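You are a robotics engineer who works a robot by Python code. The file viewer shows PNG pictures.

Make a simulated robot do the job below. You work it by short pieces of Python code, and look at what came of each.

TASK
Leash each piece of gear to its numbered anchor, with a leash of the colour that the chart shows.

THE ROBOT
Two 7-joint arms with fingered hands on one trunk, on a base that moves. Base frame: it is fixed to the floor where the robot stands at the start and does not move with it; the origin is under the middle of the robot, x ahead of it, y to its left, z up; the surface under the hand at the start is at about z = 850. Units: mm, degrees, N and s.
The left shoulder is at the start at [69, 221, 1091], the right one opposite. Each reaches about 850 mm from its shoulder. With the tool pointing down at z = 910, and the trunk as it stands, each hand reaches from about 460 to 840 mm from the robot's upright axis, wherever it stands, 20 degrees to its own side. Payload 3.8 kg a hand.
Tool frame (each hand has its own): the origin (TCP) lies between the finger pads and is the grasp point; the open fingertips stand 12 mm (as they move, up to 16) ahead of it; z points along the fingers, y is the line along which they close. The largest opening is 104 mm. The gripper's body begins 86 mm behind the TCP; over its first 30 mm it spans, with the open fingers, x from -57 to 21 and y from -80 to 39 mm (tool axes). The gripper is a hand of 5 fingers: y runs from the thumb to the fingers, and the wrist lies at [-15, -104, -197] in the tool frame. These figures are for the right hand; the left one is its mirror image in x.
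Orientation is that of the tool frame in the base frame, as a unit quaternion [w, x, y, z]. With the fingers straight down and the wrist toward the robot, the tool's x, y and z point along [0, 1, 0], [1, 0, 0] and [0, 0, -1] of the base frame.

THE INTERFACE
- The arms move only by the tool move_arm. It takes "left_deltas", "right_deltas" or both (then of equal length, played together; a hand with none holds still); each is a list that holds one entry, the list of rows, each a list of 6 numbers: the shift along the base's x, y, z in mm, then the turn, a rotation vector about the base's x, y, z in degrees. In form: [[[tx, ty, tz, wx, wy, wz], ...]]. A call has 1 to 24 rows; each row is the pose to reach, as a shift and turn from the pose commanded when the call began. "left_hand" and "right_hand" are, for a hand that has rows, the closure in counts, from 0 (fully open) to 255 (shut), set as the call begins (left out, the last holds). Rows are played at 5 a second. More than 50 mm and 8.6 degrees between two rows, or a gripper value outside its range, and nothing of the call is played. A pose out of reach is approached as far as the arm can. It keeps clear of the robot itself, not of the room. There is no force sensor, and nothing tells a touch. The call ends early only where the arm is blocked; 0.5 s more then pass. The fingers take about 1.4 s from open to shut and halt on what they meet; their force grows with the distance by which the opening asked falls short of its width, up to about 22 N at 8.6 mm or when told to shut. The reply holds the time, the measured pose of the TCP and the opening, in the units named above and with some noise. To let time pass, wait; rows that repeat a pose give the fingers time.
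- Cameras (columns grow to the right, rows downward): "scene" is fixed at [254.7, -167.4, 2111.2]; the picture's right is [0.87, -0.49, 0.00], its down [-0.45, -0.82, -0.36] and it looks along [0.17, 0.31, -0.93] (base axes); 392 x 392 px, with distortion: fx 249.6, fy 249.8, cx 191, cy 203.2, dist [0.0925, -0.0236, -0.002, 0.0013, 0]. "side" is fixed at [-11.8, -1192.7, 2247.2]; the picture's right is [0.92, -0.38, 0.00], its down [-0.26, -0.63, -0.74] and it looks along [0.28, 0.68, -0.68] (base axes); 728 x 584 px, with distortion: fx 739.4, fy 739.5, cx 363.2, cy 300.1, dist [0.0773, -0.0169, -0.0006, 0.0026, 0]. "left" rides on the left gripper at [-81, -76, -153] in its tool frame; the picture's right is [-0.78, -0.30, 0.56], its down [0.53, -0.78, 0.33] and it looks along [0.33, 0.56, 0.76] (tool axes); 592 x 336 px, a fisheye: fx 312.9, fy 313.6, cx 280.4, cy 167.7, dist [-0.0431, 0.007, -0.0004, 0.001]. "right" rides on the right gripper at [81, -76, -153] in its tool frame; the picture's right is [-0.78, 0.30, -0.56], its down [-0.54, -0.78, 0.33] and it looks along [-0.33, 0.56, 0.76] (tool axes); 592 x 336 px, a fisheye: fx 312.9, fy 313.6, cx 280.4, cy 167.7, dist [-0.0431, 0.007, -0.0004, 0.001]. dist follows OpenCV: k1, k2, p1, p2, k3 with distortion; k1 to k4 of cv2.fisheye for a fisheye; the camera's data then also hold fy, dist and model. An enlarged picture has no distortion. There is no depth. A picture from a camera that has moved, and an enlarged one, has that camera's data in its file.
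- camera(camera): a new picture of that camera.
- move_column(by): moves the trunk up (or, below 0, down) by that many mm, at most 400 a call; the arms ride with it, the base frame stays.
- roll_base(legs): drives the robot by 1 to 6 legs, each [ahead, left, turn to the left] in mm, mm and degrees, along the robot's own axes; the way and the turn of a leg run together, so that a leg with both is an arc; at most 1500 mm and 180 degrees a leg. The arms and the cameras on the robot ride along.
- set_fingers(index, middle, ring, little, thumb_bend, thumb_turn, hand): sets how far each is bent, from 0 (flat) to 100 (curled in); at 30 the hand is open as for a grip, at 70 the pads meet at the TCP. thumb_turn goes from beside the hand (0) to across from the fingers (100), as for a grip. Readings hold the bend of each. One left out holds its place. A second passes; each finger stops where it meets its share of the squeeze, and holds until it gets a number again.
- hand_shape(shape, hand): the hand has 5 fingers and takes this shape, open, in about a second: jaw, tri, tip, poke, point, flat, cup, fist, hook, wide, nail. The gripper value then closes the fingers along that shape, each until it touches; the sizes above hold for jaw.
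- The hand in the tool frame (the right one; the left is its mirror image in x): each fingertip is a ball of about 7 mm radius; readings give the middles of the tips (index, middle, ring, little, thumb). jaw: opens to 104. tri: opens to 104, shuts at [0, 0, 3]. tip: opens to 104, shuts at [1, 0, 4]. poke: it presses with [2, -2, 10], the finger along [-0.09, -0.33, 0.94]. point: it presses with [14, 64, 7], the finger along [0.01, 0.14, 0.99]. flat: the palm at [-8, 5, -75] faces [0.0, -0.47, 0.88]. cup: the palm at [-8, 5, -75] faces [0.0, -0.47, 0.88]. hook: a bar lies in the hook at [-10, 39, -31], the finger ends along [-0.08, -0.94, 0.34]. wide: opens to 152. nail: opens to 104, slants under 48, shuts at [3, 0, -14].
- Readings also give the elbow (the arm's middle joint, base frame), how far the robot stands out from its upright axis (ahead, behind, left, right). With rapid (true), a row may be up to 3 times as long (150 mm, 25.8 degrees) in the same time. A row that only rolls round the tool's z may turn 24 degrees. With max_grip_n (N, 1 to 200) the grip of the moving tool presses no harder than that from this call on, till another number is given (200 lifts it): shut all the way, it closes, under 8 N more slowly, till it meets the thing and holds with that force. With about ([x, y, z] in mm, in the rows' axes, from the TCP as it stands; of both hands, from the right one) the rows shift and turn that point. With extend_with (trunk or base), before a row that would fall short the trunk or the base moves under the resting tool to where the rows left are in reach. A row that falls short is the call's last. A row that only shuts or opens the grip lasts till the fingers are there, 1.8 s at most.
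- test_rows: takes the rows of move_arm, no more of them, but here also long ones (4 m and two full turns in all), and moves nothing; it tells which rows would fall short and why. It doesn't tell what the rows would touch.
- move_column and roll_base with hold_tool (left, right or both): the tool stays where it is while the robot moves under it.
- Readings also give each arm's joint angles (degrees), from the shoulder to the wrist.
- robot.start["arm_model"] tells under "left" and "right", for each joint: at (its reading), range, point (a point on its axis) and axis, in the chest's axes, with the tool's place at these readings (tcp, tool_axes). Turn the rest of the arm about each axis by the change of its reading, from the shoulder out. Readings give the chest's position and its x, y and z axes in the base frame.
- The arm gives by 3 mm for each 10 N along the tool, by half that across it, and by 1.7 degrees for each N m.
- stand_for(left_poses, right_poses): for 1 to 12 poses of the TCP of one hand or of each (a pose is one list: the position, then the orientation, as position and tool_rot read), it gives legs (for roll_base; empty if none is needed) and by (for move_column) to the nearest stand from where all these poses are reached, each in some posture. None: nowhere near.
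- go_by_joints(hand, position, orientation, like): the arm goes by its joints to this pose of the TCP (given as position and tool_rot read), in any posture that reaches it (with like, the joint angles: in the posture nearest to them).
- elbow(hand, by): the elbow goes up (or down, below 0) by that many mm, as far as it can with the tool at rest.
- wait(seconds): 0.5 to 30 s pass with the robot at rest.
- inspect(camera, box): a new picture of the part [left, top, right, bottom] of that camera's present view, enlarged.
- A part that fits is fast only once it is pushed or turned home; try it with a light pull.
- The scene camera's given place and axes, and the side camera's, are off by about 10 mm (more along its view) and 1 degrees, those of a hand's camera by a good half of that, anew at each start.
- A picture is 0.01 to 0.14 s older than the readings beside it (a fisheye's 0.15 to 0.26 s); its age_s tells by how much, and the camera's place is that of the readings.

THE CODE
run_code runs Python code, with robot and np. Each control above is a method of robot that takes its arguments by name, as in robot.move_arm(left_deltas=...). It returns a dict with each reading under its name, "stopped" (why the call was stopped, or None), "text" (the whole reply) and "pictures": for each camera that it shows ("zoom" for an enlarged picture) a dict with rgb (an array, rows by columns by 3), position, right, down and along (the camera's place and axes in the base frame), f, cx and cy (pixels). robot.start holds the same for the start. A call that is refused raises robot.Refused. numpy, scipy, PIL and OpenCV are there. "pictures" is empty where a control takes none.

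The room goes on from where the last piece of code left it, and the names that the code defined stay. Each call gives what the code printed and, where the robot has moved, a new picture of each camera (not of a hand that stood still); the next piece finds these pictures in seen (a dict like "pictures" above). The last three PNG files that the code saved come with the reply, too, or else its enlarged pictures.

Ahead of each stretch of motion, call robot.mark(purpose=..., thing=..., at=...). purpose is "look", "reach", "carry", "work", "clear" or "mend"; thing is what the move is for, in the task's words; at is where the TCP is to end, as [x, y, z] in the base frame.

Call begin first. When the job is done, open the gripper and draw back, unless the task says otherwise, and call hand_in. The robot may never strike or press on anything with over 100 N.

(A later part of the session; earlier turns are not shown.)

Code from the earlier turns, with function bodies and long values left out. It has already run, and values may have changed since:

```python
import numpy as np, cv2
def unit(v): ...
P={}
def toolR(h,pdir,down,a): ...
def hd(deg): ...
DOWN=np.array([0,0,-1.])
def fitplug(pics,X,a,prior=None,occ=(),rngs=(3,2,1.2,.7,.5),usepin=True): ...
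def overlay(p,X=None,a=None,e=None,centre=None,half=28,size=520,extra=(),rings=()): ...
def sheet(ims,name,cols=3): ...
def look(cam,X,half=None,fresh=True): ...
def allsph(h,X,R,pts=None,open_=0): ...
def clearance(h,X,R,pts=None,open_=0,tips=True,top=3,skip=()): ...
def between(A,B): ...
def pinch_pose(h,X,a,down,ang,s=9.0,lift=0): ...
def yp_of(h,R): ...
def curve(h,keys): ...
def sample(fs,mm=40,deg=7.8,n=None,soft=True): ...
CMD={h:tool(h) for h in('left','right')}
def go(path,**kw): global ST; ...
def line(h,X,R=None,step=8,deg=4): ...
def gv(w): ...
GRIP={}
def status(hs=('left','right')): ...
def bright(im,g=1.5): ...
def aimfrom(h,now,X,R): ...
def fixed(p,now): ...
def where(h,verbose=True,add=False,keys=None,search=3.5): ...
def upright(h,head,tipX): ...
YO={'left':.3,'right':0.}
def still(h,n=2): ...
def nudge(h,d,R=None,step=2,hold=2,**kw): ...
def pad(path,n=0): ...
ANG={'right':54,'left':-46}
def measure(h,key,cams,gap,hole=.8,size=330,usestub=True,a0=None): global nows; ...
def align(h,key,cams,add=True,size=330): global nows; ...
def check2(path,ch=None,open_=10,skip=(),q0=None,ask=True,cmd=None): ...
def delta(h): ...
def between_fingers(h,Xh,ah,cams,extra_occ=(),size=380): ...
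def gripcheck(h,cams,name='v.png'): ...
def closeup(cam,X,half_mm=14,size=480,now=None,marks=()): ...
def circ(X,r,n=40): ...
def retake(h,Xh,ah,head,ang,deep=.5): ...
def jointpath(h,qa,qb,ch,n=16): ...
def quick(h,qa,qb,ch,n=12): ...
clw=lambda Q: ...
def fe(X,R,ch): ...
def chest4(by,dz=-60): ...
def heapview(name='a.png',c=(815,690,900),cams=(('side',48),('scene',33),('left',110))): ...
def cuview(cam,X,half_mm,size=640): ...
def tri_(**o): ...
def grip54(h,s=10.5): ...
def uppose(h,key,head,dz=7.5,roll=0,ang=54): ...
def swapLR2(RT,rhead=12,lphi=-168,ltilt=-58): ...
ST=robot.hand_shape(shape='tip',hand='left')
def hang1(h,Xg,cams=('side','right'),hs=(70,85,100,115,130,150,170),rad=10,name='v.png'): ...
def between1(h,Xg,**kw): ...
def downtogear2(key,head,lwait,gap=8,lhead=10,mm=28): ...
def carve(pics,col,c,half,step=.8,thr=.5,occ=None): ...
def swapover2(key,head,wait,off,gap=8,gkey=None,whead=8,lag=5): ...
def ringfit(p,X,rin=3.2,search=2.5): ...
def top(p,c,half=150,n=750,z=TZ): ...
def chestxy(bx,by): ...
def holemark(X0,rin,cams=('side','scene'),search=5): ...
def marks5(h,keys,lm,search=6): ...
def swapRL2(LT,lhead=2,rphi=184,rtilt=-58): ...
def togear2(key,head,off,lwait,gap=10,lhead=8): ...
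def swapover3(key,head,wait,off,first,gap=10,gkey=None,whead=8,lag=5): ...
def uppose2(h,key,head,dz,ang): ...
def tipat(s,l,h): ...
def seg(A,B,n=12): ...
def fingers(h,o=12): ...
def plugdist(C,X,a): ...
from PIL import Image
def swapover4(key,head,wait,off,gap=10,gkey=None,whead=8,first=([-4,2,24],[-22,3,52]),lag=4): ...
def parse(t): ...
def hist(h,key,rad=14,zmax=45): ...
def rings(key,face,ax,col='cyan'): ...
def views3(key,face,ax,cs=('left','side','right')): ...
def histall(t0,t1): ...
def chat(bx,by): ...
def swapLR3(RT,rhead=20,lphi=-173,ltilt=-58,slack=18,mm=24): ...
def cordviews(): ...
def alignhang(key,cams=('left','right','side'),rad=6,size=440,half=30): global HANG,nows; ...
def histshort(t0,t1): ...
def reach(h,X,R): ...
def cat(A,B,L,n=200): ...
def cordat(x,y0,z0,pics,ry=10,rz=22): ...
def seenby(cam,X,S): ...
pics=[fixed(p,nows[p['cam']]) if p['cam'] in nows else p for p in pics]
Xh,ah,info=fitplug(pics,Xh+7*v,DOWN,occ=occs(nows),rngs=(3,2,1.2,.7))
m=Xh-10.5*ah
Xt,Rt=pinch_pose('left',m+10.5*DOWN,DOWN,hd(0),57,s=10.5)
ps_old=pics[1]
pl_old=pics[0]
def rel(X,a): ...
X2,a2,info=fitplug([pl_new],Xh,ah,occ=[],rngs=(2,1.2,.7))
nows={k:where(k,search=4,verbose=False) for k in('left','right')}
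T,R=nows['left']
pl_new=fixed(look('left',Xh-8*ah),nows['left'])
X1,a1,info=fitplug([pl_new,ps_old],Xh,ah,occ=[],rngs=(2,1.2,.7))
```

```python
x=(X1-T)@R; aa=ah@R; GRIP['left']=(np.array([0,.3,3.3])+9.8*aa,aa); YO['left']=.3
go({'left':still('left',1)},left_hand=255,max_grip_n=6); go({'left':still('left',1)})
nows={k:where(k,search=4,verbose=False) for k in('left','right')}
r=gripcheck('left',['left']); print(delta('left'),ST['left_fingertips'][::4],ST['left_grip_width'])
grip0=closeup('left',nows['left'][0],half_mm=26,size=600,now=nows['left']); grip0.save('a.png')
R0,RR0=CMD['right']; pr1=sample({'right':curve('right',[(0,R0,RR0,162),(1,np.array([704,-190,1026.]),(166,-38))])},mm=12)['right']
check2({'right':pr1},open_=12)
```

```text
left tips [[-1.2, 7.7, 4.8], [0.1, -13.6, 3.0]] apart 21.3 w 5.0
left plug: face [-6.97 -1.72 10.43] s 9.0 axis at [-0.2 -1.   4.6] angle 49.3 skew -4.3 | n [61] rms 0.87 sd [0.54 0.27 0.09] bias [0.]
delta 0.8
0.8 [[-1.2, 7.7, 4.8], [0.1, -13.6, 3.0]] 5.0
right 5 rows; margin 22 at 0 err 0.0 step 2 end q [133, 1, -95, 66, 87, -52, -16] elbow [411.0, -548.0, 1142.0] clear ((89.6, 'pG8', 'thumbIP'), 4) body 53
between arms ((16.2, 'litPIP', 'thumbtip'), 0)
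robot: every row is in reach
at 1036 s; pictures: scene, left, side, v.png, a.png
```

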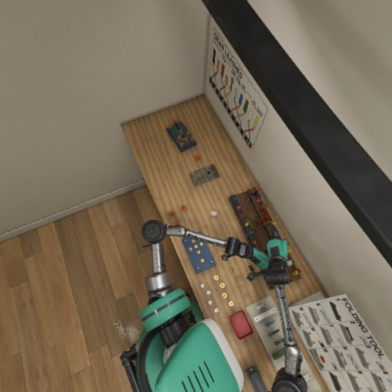

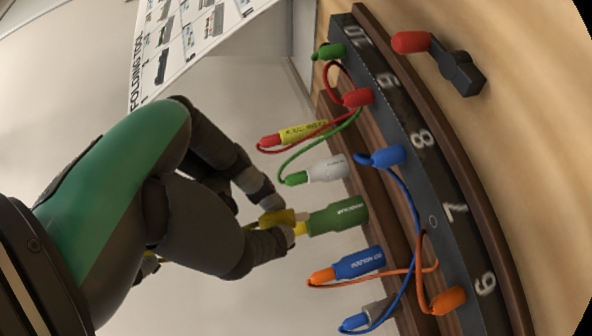

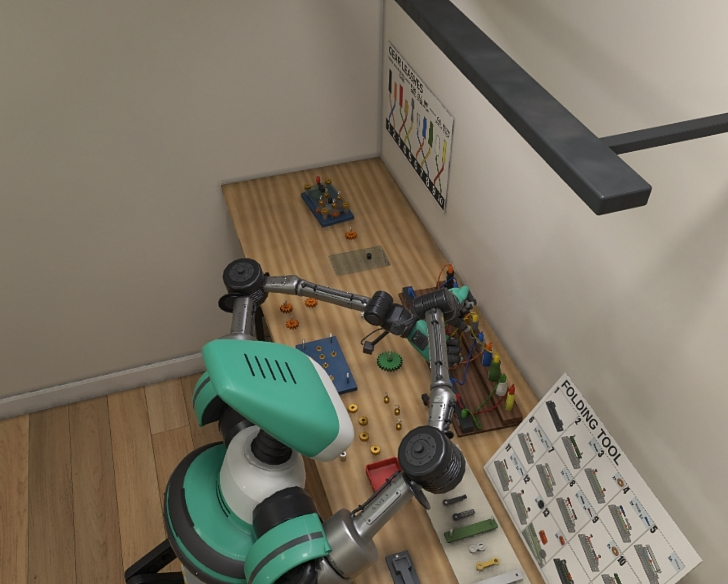

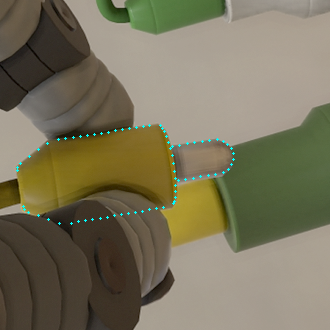

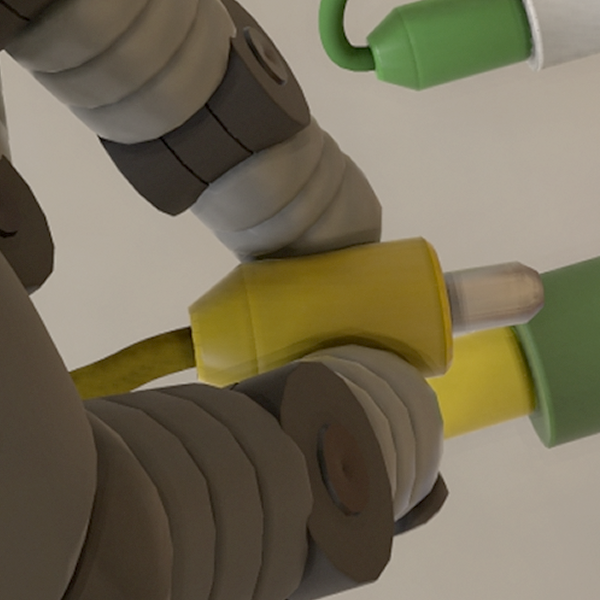

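```python
c=CMD['left']; go({'left':[c,c,(c[0]+[.8,0,.1],c[1]),(c[0]+[1.7,0,.3],c[1]),(c[0]+[2.2,0,.4],c[1]),(c[0]+[2.2,0,.4],c[1]),(c[0]+[2.2,0,.4],c[1])]},left_hand=gv(21))
nows={k:where(k,search=4,verbose=False) for k in('left','right')}; T,R=nows['left']
pl_new=fixed(look('left',Xh-8*ah),nows['left'])
print('before   ',rel(Xh,ah))
X1,a1,info=fitplug([pl_new,ps_old],Xh,ah,occ=[],rngs=(2,1.2,.7)); print('left+side',rel(X1,a1),info['n'],round(info['rms'],2),info['bias'],(T-CMD['left'][0]).round(1))
X2,a2,info=fitplug([pl_new],Xh,ah,occ=[],rngs=(2,1.2,.7)); print('left only',rel(X2,a2),info['n'],round(info['rms'],2),info['bias'])
closeup('left',nows['left'][0],half_mm=26,size=600,now=nows['left']).save('a.png'); print(ST['left_fingertips'][::4])
```

```text
before    [ 661.  -177.8  955.6] [ 0.105  0.061 -0.993] s 8.4 delta -1.0 side 1.2 angle 50.8 -3.5
left+side [ 661.2 -177.6  955.3] [ 0.111  0.044 -0.993] s 8.7 delta -0.9 side 0.9 angle 50.4 -2.5 [76, 50] 0.74 [-0.04 -0.07] [-2.5  3.2 -1.7]
left only [ 660.8 -177.5  955.6] [ 0.17   0.009 -0.985] s 8.4 delta -1.7 side 0.5 angle 47.0 -0.5 [74] 0.65 [-0.1]
[[-0.2, 18.7, 4.4], [0.9, -19.0, 3.2]]
at 1038 s; pictures: scene, left, side, a.png
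```

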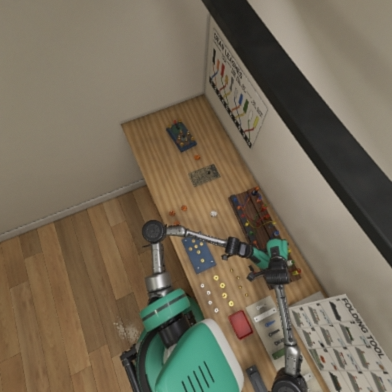

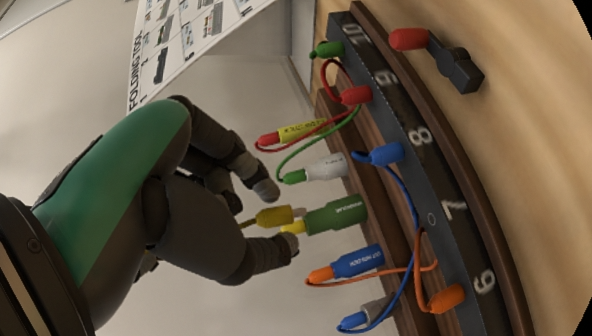

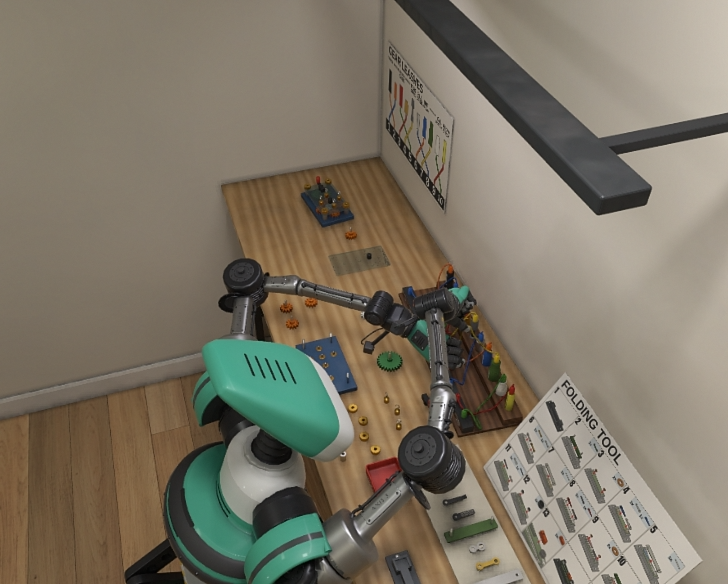

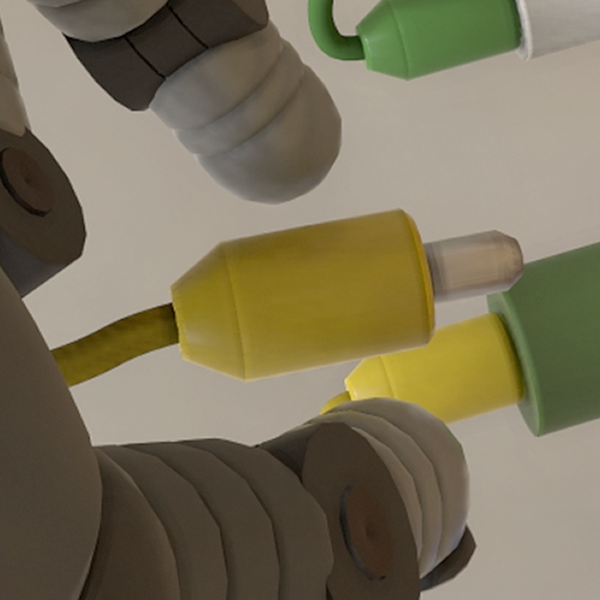

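```python
nudge('left',[.7,0,1.4],hold=1)
go({'left':still('left',1)},left_hand=255,max_grip_n=6); go({'left':still('left',1)})
nows={k:where(k,search=4,verbose=False) for k in('left','right')}; T,R=nows['left']; print('before   ',rel(Xh,ah))
GRIP['left']=(np.array([0,.3,3.3])+9.8*(ah@R),ah@R)
r=gripcheck('left',['left']); print(delta('left'),ST['left_fingertips'][::4],ST['left_grip_width'])
grip1=closeup('left',nows['left'][0],half_mm=26,size=600,now=nows['left']); sheet([grip0,grip1],'a.png',2)
```

```text
before    [ 661.  -177.8  955.6] [ 0.105  0.061 -0.993] s 10.9 delta -1.0 side 1.6 angle 50.8 -3.4
left tips [[0.1, 10.4, 3.9], [0.1, -10.7, 2.7]] apart 21.1 w 5.6
left plug: face [-8.87  1.01  9.9 ] s 11.0 axis at [-0.5  1.7  2.7] angle 49.3 skew -3.3 | n [63] rms 0.87 sd [0.6 0.3 0.1] bias [-0.]
delta -0.7
-0.7 [[0.1, 10.4, 3.9], [0.1, -10.7, 2.7]] 5.6
at 1041 s; pictures: scene, left, side, v.png, a.png
```

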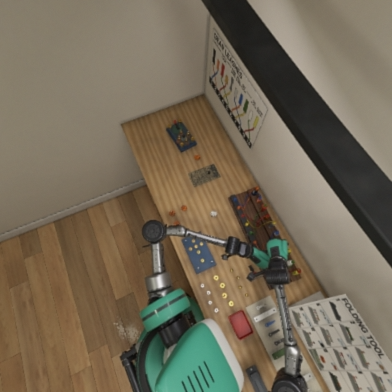

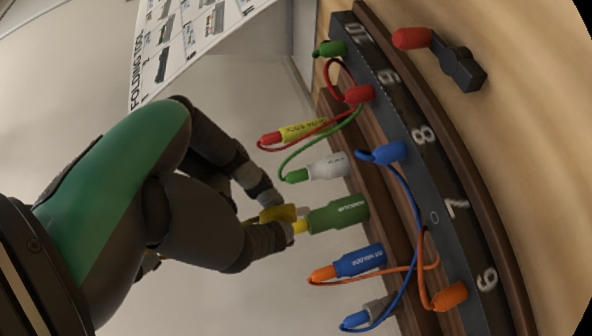

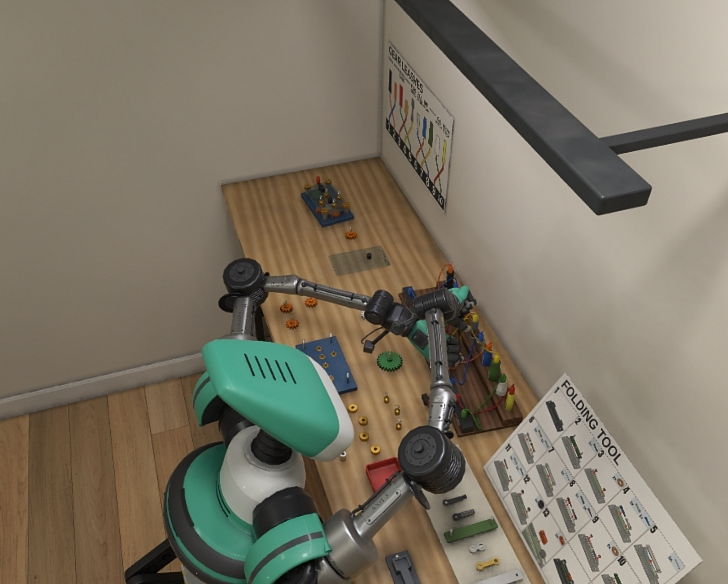

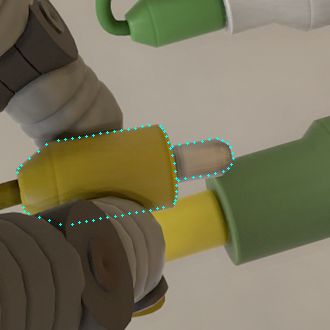

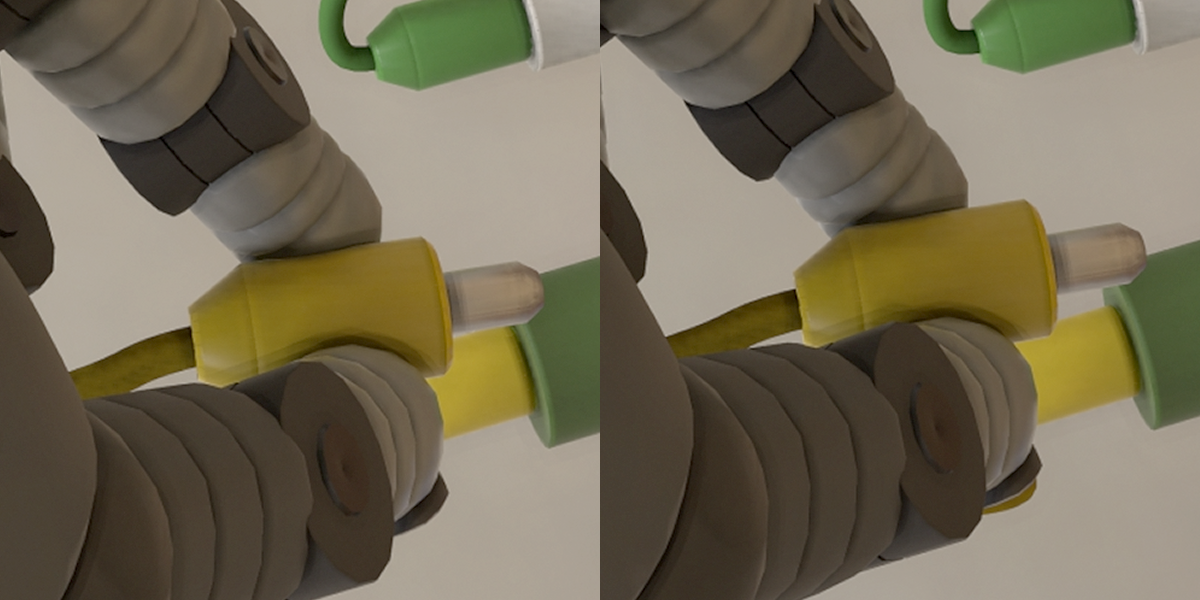

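```python
YO['left']=1.5; ANG['left']=51
x,a=GRIP['left']; a=unit(a+unit(ah@R)); GRIP['left']=(np.array([0,1.5,3.3])+11*a,a)
robot.mark(purpose='clear',thing='yellow leash cord',at=[579,-338,990])
go({'right':pr1}); go({'right':still('right',2)},right_hand=gv(24))
HEAD=-4
Xr,Rr=CMD['right']; Rw=toolR('right',DOWN,hd(8),54); wait=P['A7']+[-70,-198,111]
pr=sample({'right':curve('right',[(0,Xr,Rr,166),(.22,Xr+[-2,-8,30],Rr),(.58,np.array([655,-285,1052]),(177,-47)),(1,wait,Rw)])},mm=26)['right']
Xt,Rt=upright('left',HEAD,P['A7']+[0,0,10]); Xc=Xt-np.array([-2.5,3,-.5]); L0=CMD['left'][0]; print(Xc,yp_of('left',Rt),Rt[:,1].round(2))
pl=sample({'left':curve('left',[(0,*CMD['left'],-180),(.55,Xc+[1,-4,40],Rt),(1,Xc,Rt)])},mm=15,deg=3)['left']
path=pad({'right':pr,'left':[CMD['left']]*(len(pr)-5)+pl},2); check2(path,open_=6)
print([between(allsph('left',*b,None,0),allsph('right',*a,None,12))[0] for a,b in zip(path['right'],path['left'])])
grip2=closeup('left',nows['left'][0],half_mm=26,size=600,now=nows['left']); sheet([grip1,grip2],'a.png',2)
r=robot.camera(camera='right'); bright(Image.fromarray(r['pictures']['right']['rgb'])).resize((1184,672)).save('b.png')
```

```text
[ 649.12501806 -141.0672272   912.75804375] (np.float64(178.8379614138396), np.float64(-50.128813651942366)) [-0.02 -1.    0.06]
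right 15 rows; margin 17 at 10 err 0.0 step 9 end q [131, 49, -95, 127, 71, -38, -22] elbow [342.0, -775.0, 1102.0] clear ((99.2, 'pG8', 'thumbIP'), 0) body 69
left 15 rows; margin 22 at 13 err 0.0 step 7 end q [-44, 102, 64, 117, 114, -29, -81] elbow [231.0, 149.0, 1048.0] clear ((15.2, 'pA8', 'indexm'), 12) body 214
between arms ((18.6, 'litMCP', 'indexPIP'), 4)
robot: every row is in reach
[25.0, 38.1, 30.4, 20.2, 17.8, 27.3, 50.3, 76.6, 100.8, 119.2, 127.1, 130.6, 132.1, 132.1, 132.1]
at 1044 s; pictures: scene, right, side, a.png, b.png
```

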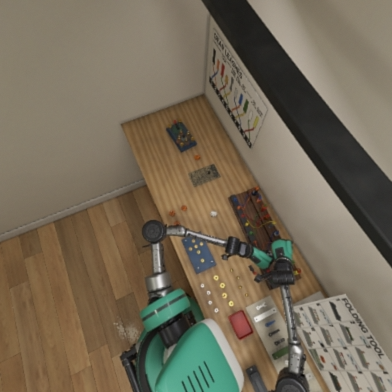

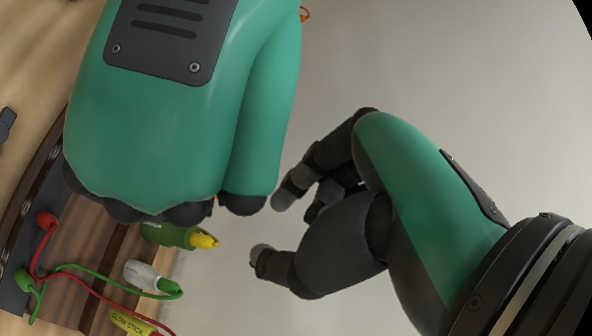

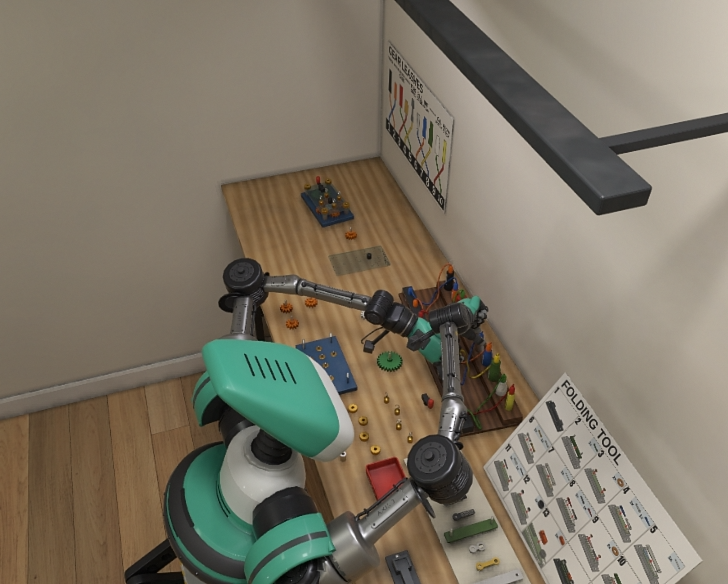

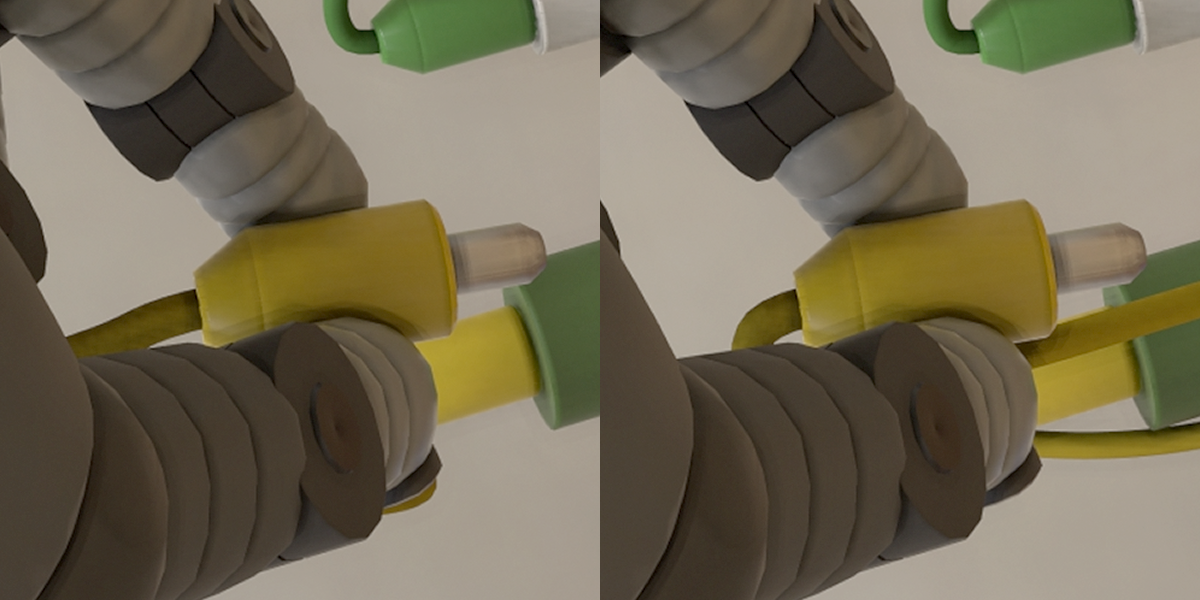

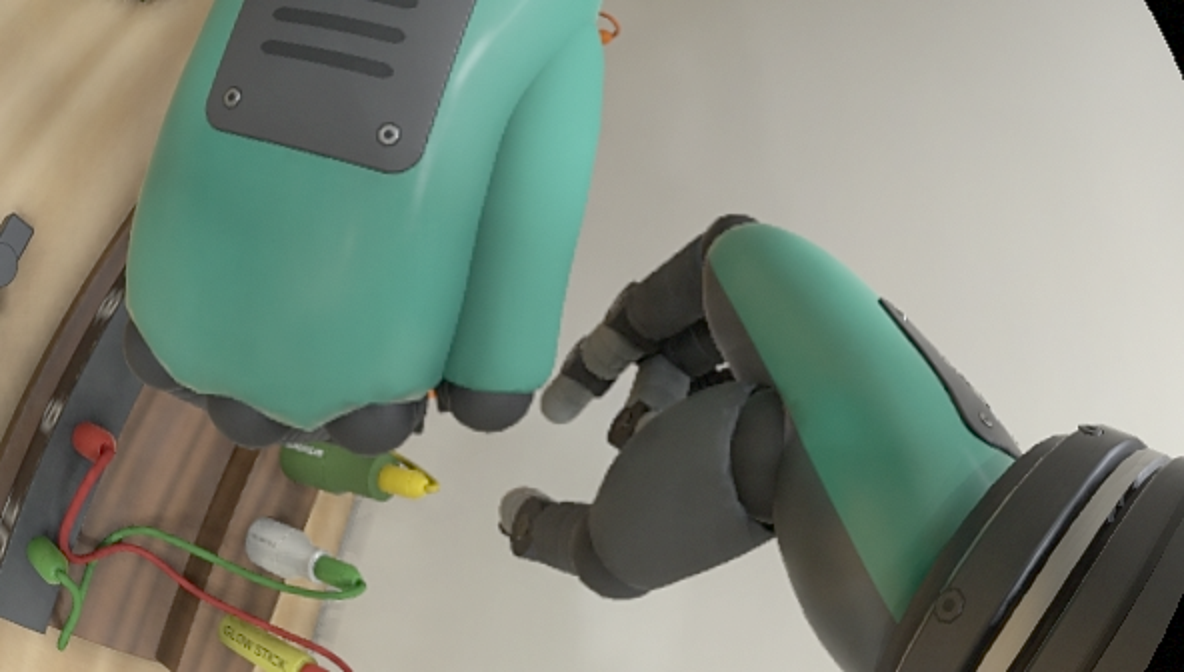

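```python
pr=sample({'right':curve('right',[(0,Xr,Rr,166),(.2,Xr+[2,-12,32],Rr),(.55,np.array([678,-290,1062]),(175,-45)),(1,wait,Rw)])},mm=28)['right']
path=pad({'right':pr,'left':[CMD['left']]*(len(pr)-6)+pl},2); check2(path,open_=6)
bt=[between(allsph('left',*b,None,0),allsph('right',*a,None,12))[0] for a,b in zip(path['right'],path['left'])]; print(bt)
assert min(bt)>22
robot.mark(purpose='carry',thing='yellow leash plug to anchor 7',at=Xc.round(1).tolist())
go(path); status()
cams=['left','right']
e=align('left','A7',cams,size=480)
ims=[closeup(c_,P['A7']+[0,0,9],half_mm=16,size=480,now=nows.get(c_),marks=[(circ(P['A7'],3.1),'red')]) for c_ in('left','right','side')]; sheet(ims,'a.png',3)
```

```text
right 14 rows; margin 17 at 11 err 0.0 step 8 end q [130, 49, -94, 127, 71, -39, -22] elbow [344.0, -775.0, 1099.0] clear ((94.8, 'poster', 'thumbIP'), 6) body 69
left 14 rows; margin 22 at 12 err 0.0 step 7 end q [-44, 102, 64, 117, 114, -29, -81] elbow [231.0, 149.0, 1048.0] clear ((15.2, 'pA8', 'indexm'), 11) body 214
between arms ((26.3, 'litPIP', 'thumbp'), 0)
robot: every row is in reach
[26.7, 44.9, 40.3, 36.3, 40.1, 52.5, 76.0, 98.0, 112.9, 124.0, 130.6, 132.1, 132.1, 132.1]
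left cmd [ 649.1 -141.1  912.8] read off [-3.8  2.1  1.1] [ 0.6  0.4 -0.3] cam off [-4.1  3.1  1.1] [ 0.6  0.3 -0.3] w 6.1 q [-42, 101, 63, 117, 114, -30, -81] elbow [227, 147, 1046]
right cmd [ 579.1 -337.7  990.2] read off [-0.6 -2.   4.4] [-0.6  0.  -1. ] cam off [-0.5 -1.   5.2] [-0.5  0.1 -0.8] w 23.5 q [133, 48, -95, 126, 72, -40, -21] elbow [342, -774, 1106]
left located: off command [-3.3  4.5  0.2] [ 0.68  0.36 -0.3 ] | camera place moved by [ 0.82  1.46 -0.9   0.05  0.03  0.03] | marks 1 [0.08]
left plug s 11.2 axis at [-0.6  1.6  2.7] angle 51.8 skew -2.0 [60, 34] 0.67 [-1.06, 0.08] | tip-socket [-2.43  1.27 10.43] [-0.037 -0.011]
at 1047 s; pictures: scene, right, left, side, v.png, a.png
```

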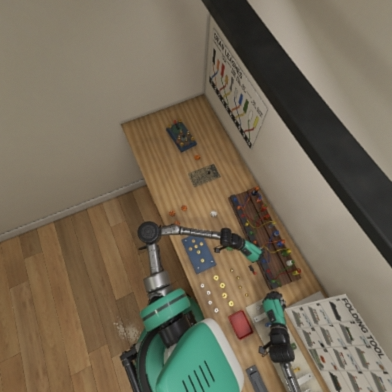

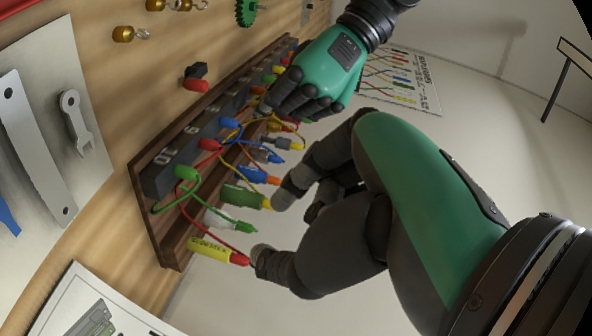

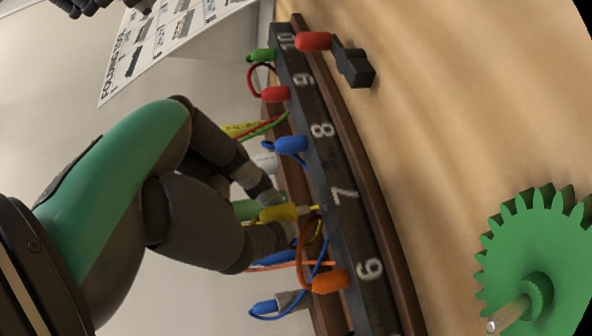

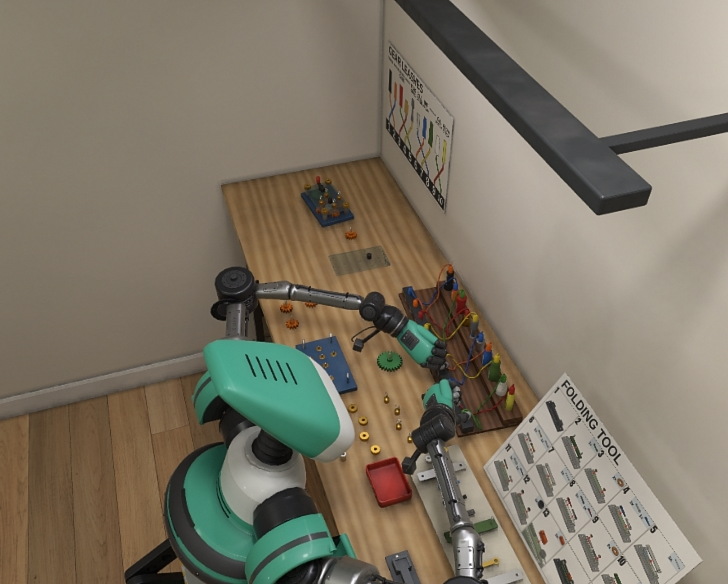

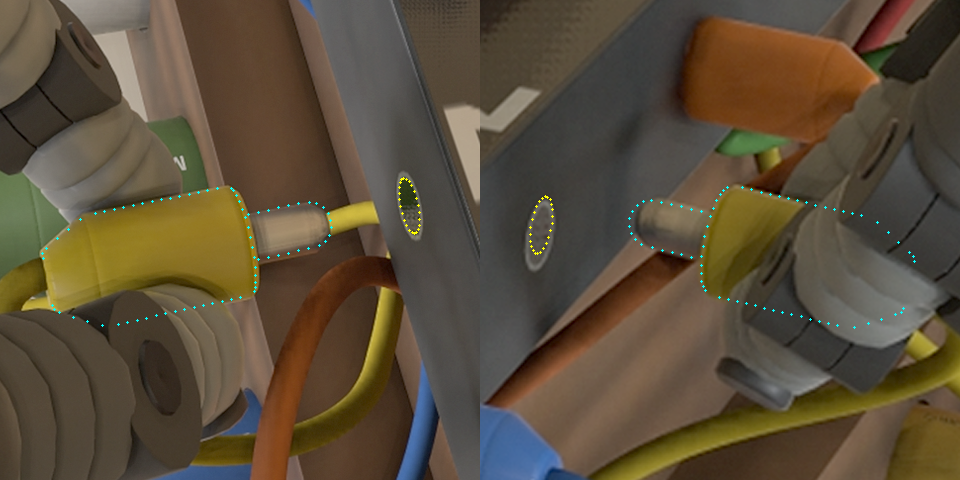

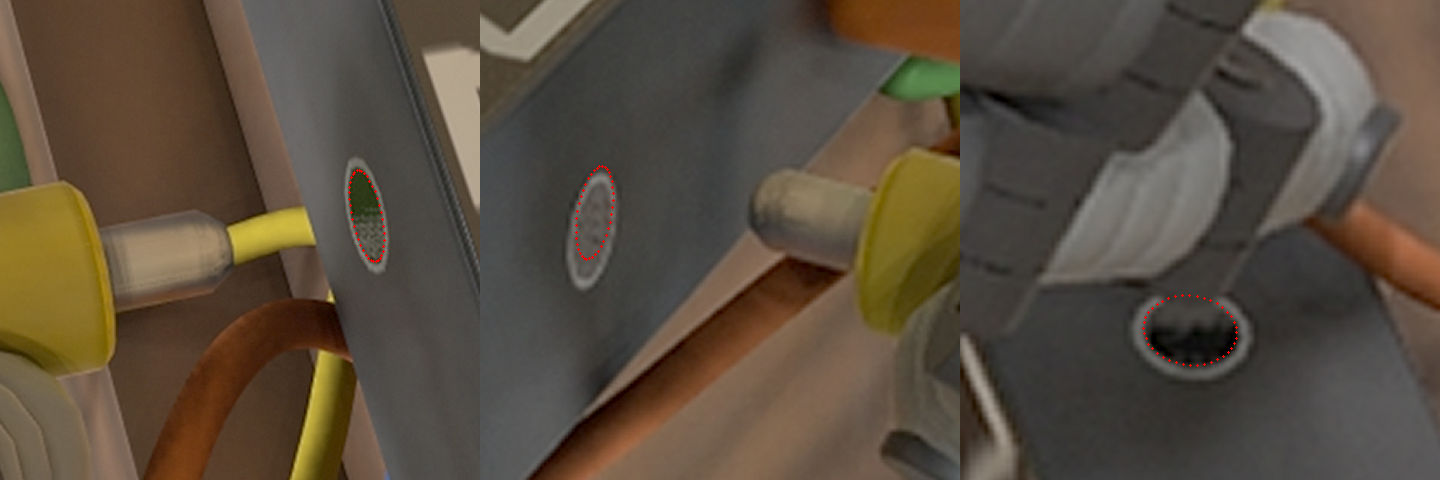

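```python
ANG['left']=52
Xt,Rt=upright('left',HEAD,P['A7']+[.4,0,2.8]); Xc,Rc=aimfrom('left',nows['left'],Xt,Rt)
ps=line('left',Xc,Rc,step=3); go({'left':ps+[ps[-1]]*2})
e=align('left','A7',cams,size=480); status(('left',))
ims=[closeup(c_,P['A7']+[0,0,5],half_mm=13,size=480,now=nows.get(c_)) for c_ in('left','right','side')]; sheet(ims,'a.png',3)
```

```text
left located: off command [-2.3  4.2 -1.1] [ 0.58  0.08 -0.08] | camera place moved by [ 0.21 -0.26 -2.05 -0.01  0.07  0.08] | marks 1 [0.09]
left plug s 11.4 axis at [-0.3  1.8  3. ] angle 51.9 skew -2.7 [59, 29] 0.65 [-0.27, 0.07] | tip-socket [ 1.88 -0.46  1.3 ] [0.004 0.01 ]
left cmd [ 651.1 -142.6  905.1] read off [-2.   1.5  1. ] [0.5 0.2 0. ] cam off [-2.5  4.4  1. ] [ 0.6  0.  -0.2] w 6.1 q [-44, 101, 62, 118, 113, -27, -84] elbow [229, 150, 1044]
at 1048 s; pictures: scene, left, side, v.png, a.png
```

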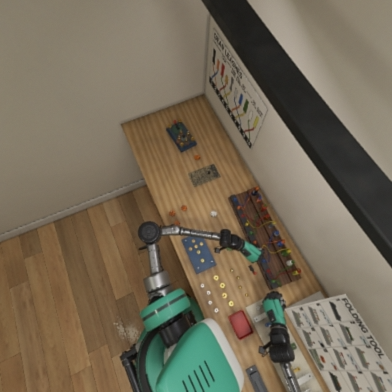

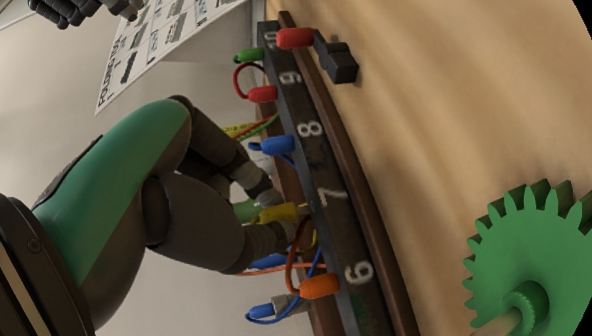

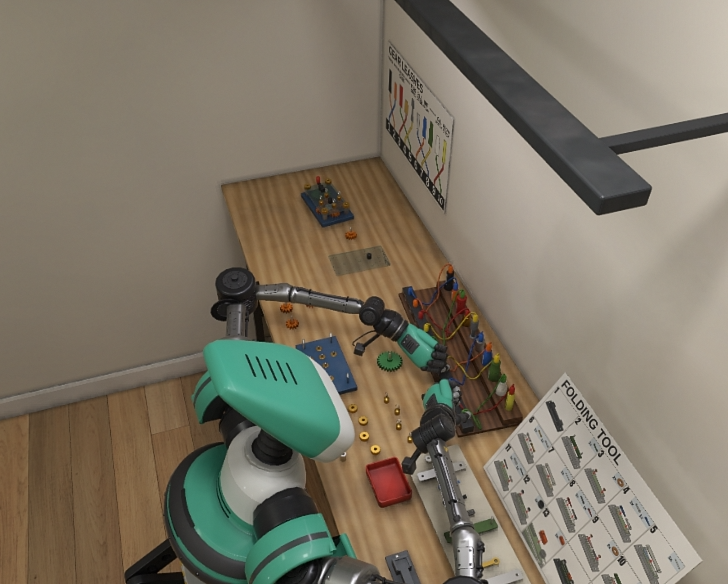

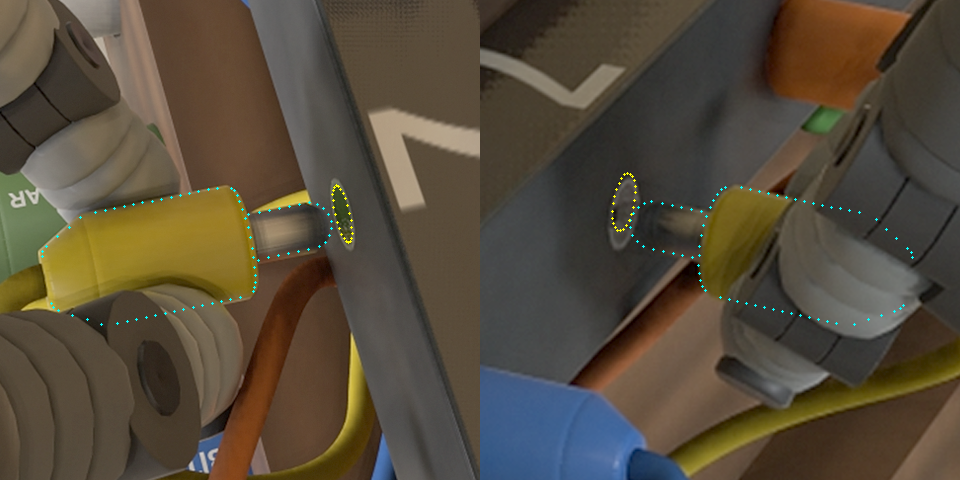

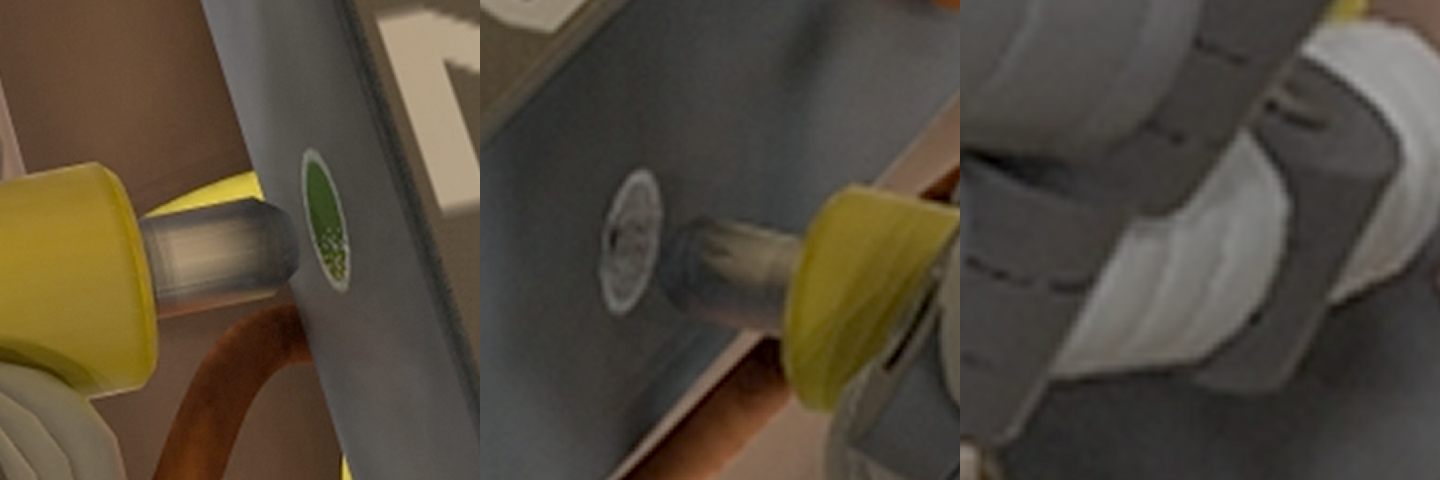

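```python
nudge('left',[-1.1,-.3,0],hold=2)
e=align('left','A7',cams,size=480)
ims=[closeup(c_,P['A7']+[0,0,5],half_mm=13,size=480,now=nows.get(c_)) for c_ in('left','right')]; sheet(ims,'a.png',3)
```

```text
left located: off command [-1.9  2.5 -0.3] [ 0.52  0.03 -0.06] | camera place moved by [ 0.29  0.59 -0.17  0.04  0.09  0.07] | marks 1 [0.05]
left plug s 11.4 axis at [-0.4  1.8  2.9] angle 52.1 skew -2.6 [61, 27] 0.7 [0.38, 0.07] | tip-socket [ 0.95 -2.36  2.09] [0.001 0.008]
at 1049 s; pictures: scene, side, v.png, a.png
```

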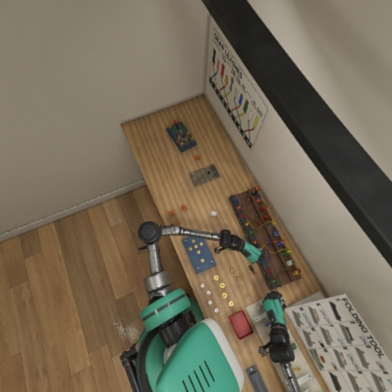

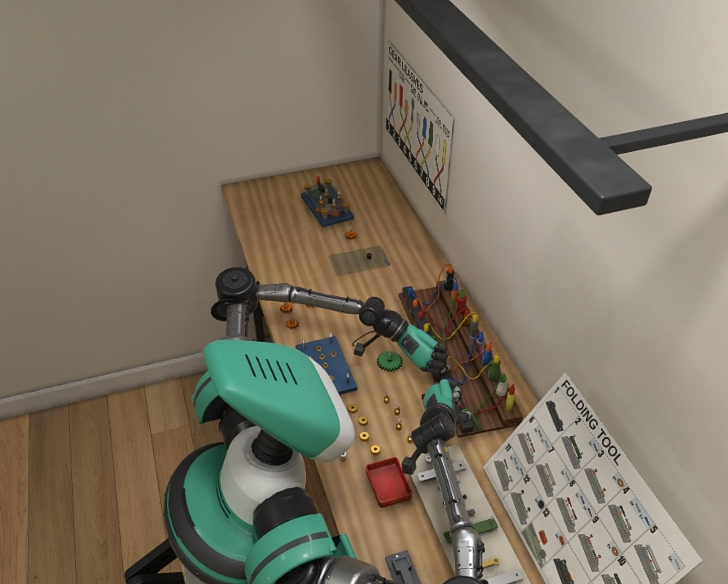

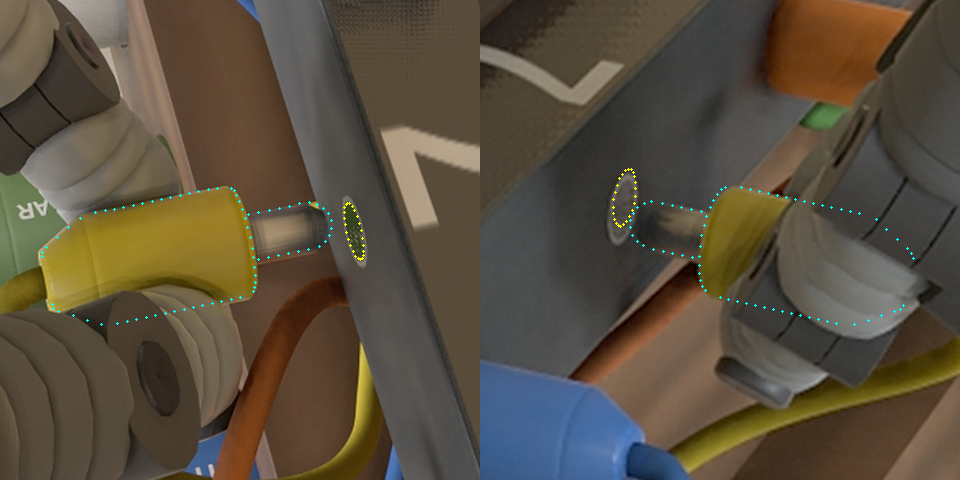

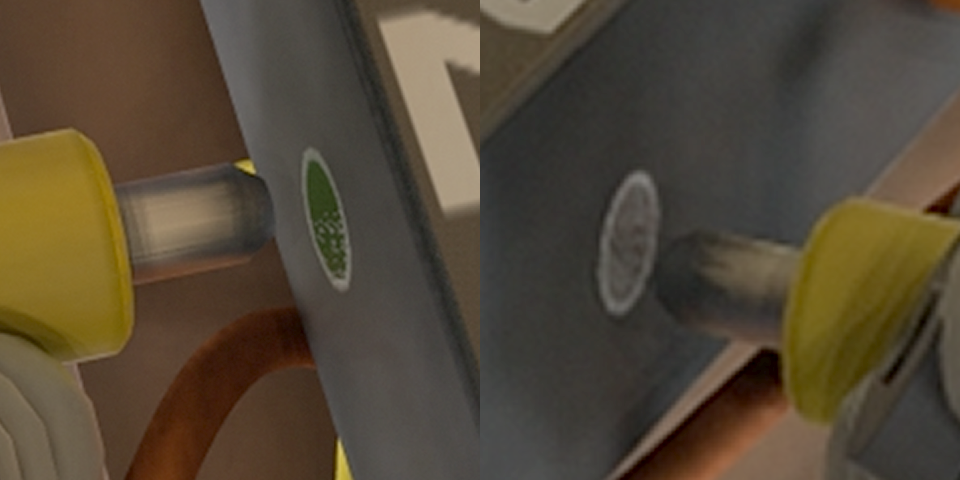

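```python
free=nows['left'][0]-CMD['left'][0]+[0,.7,0]
robot.mark(purpose='work',thing='yellow leash plug into anchor 7',at=(CMD['left'][0]+[0,1.2,-6]).round(1).tolist())
c=CMD['left']; ps=[(c[0]+np.array(d),c[1]) for d in((-.2,.9,-.2),(-.3,1.2,-.8),(-.3,1.2,-1.5),(-.3,1.2,-2.0))]
go({'left':ps+[ps[-1]]*2})
e=align('left','A7',cams,size=480)
ims=[closeup(c_,P['A7']+[0,0,5],half_mm=13,size=480,now=nows.get(c_)) for c_ in('left','right')]; sheet(ims,'a.png',3)
```

```text
left located: off command [-2.8  2.6 -0.5] [ 0.56  0.01 -0.02] | camera place moved by [ 0.77  0.28 -0.27  0.03  0.1   0.04] | marks 1 [0.08]
left plug s 11.4 axis at [-0.6  1.7  2.7] angle 51.9 skew -2.7 [61, 31] 0.64 [0.47, 0.07] | tip-socket [-0.33 -0.91 -0.12] [0.006 0.009]
at 1050 s; pictures: scene, side, v.png, a.png
```

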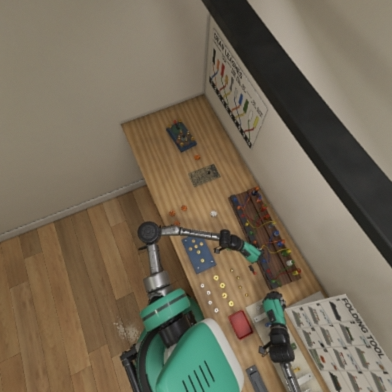

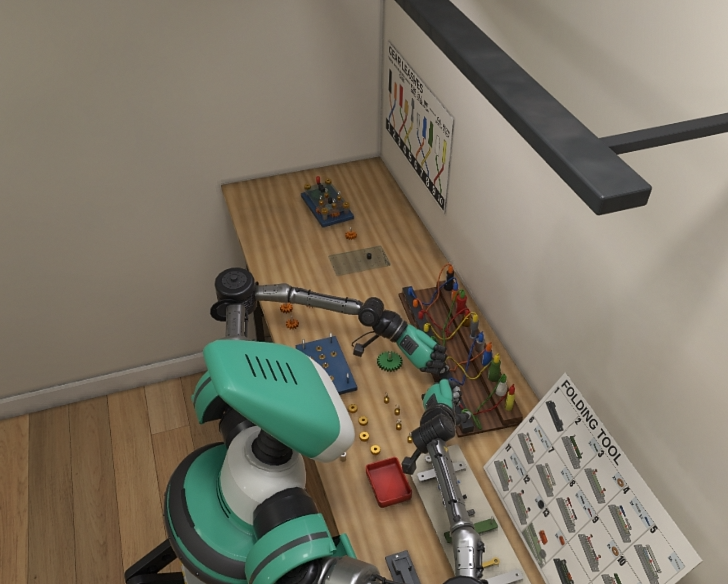

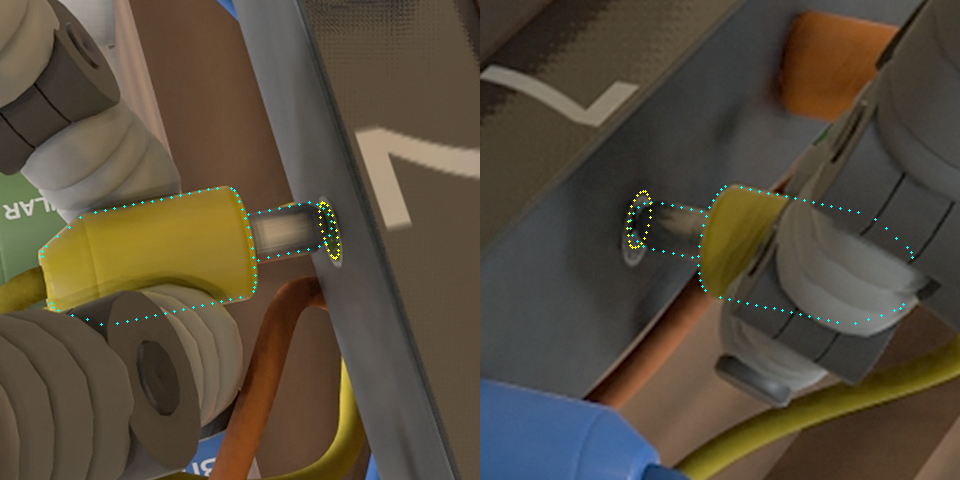

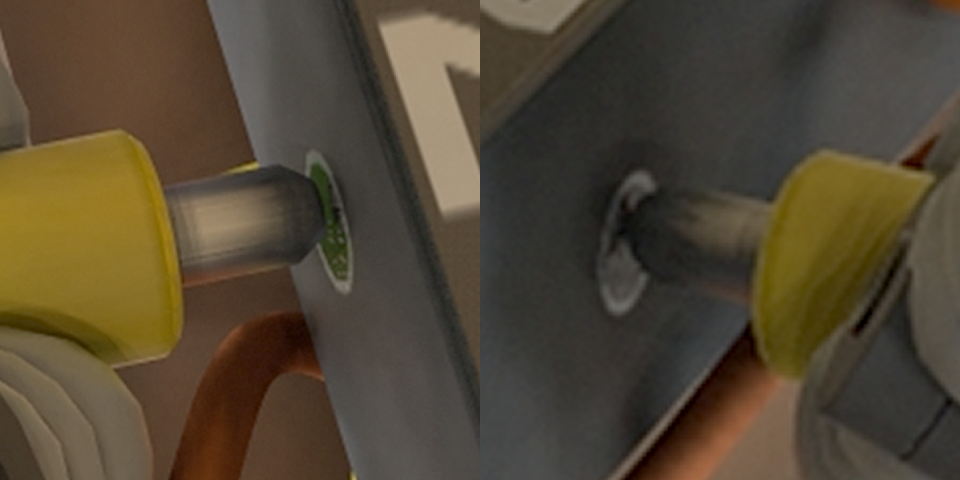

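```python
c=CMD['left']; ps=[(c[0]+np.array(d),c[1]) for d in((.8,.35,0),(1.1,.45,-.3),(1.1,.45,-1.2),(1.1,.45,-2.3),(1.1,.45,-3.2),(1.1,.45,-3.7))]
go({'left':ps+[ps[-1]]*2})
X,a=measure('left','A7',cams,8.0,size=480); status(('left',))
ims=[closeup(c_,P['A7']+[0,0,5],half_mm=13,size=480,now=nows.get(c_)) for c_ in('left','right')]; sheet(ims,'a.png',3)
```

```text
A7 face-socket [-0.6 -2.4  8.7] axis [-0.013  0.073] | pinch-socket [ 0.6 -2.2 20.1] s 11.4 axis-pinch [-1.1 -1.  -0.1] | hand off [-3.6  0.3  1.9] [40, 13] stubs 0 0.73 [3.11, -0.01]
left cmd [ 650.8 -141.2  899.4] read off [-3.7 -1.1  1.5] [0.5 0.2 0. ] cam off [-3.6  1.5  2.3] [ 0.5 -0.2 -0.2] w 6.1 q [-44, 101, 61, 118, 113, -27, -84] elbow [227, 150, 1046]
at 1052 s; pictures: scene, side, v.png, a.png
```

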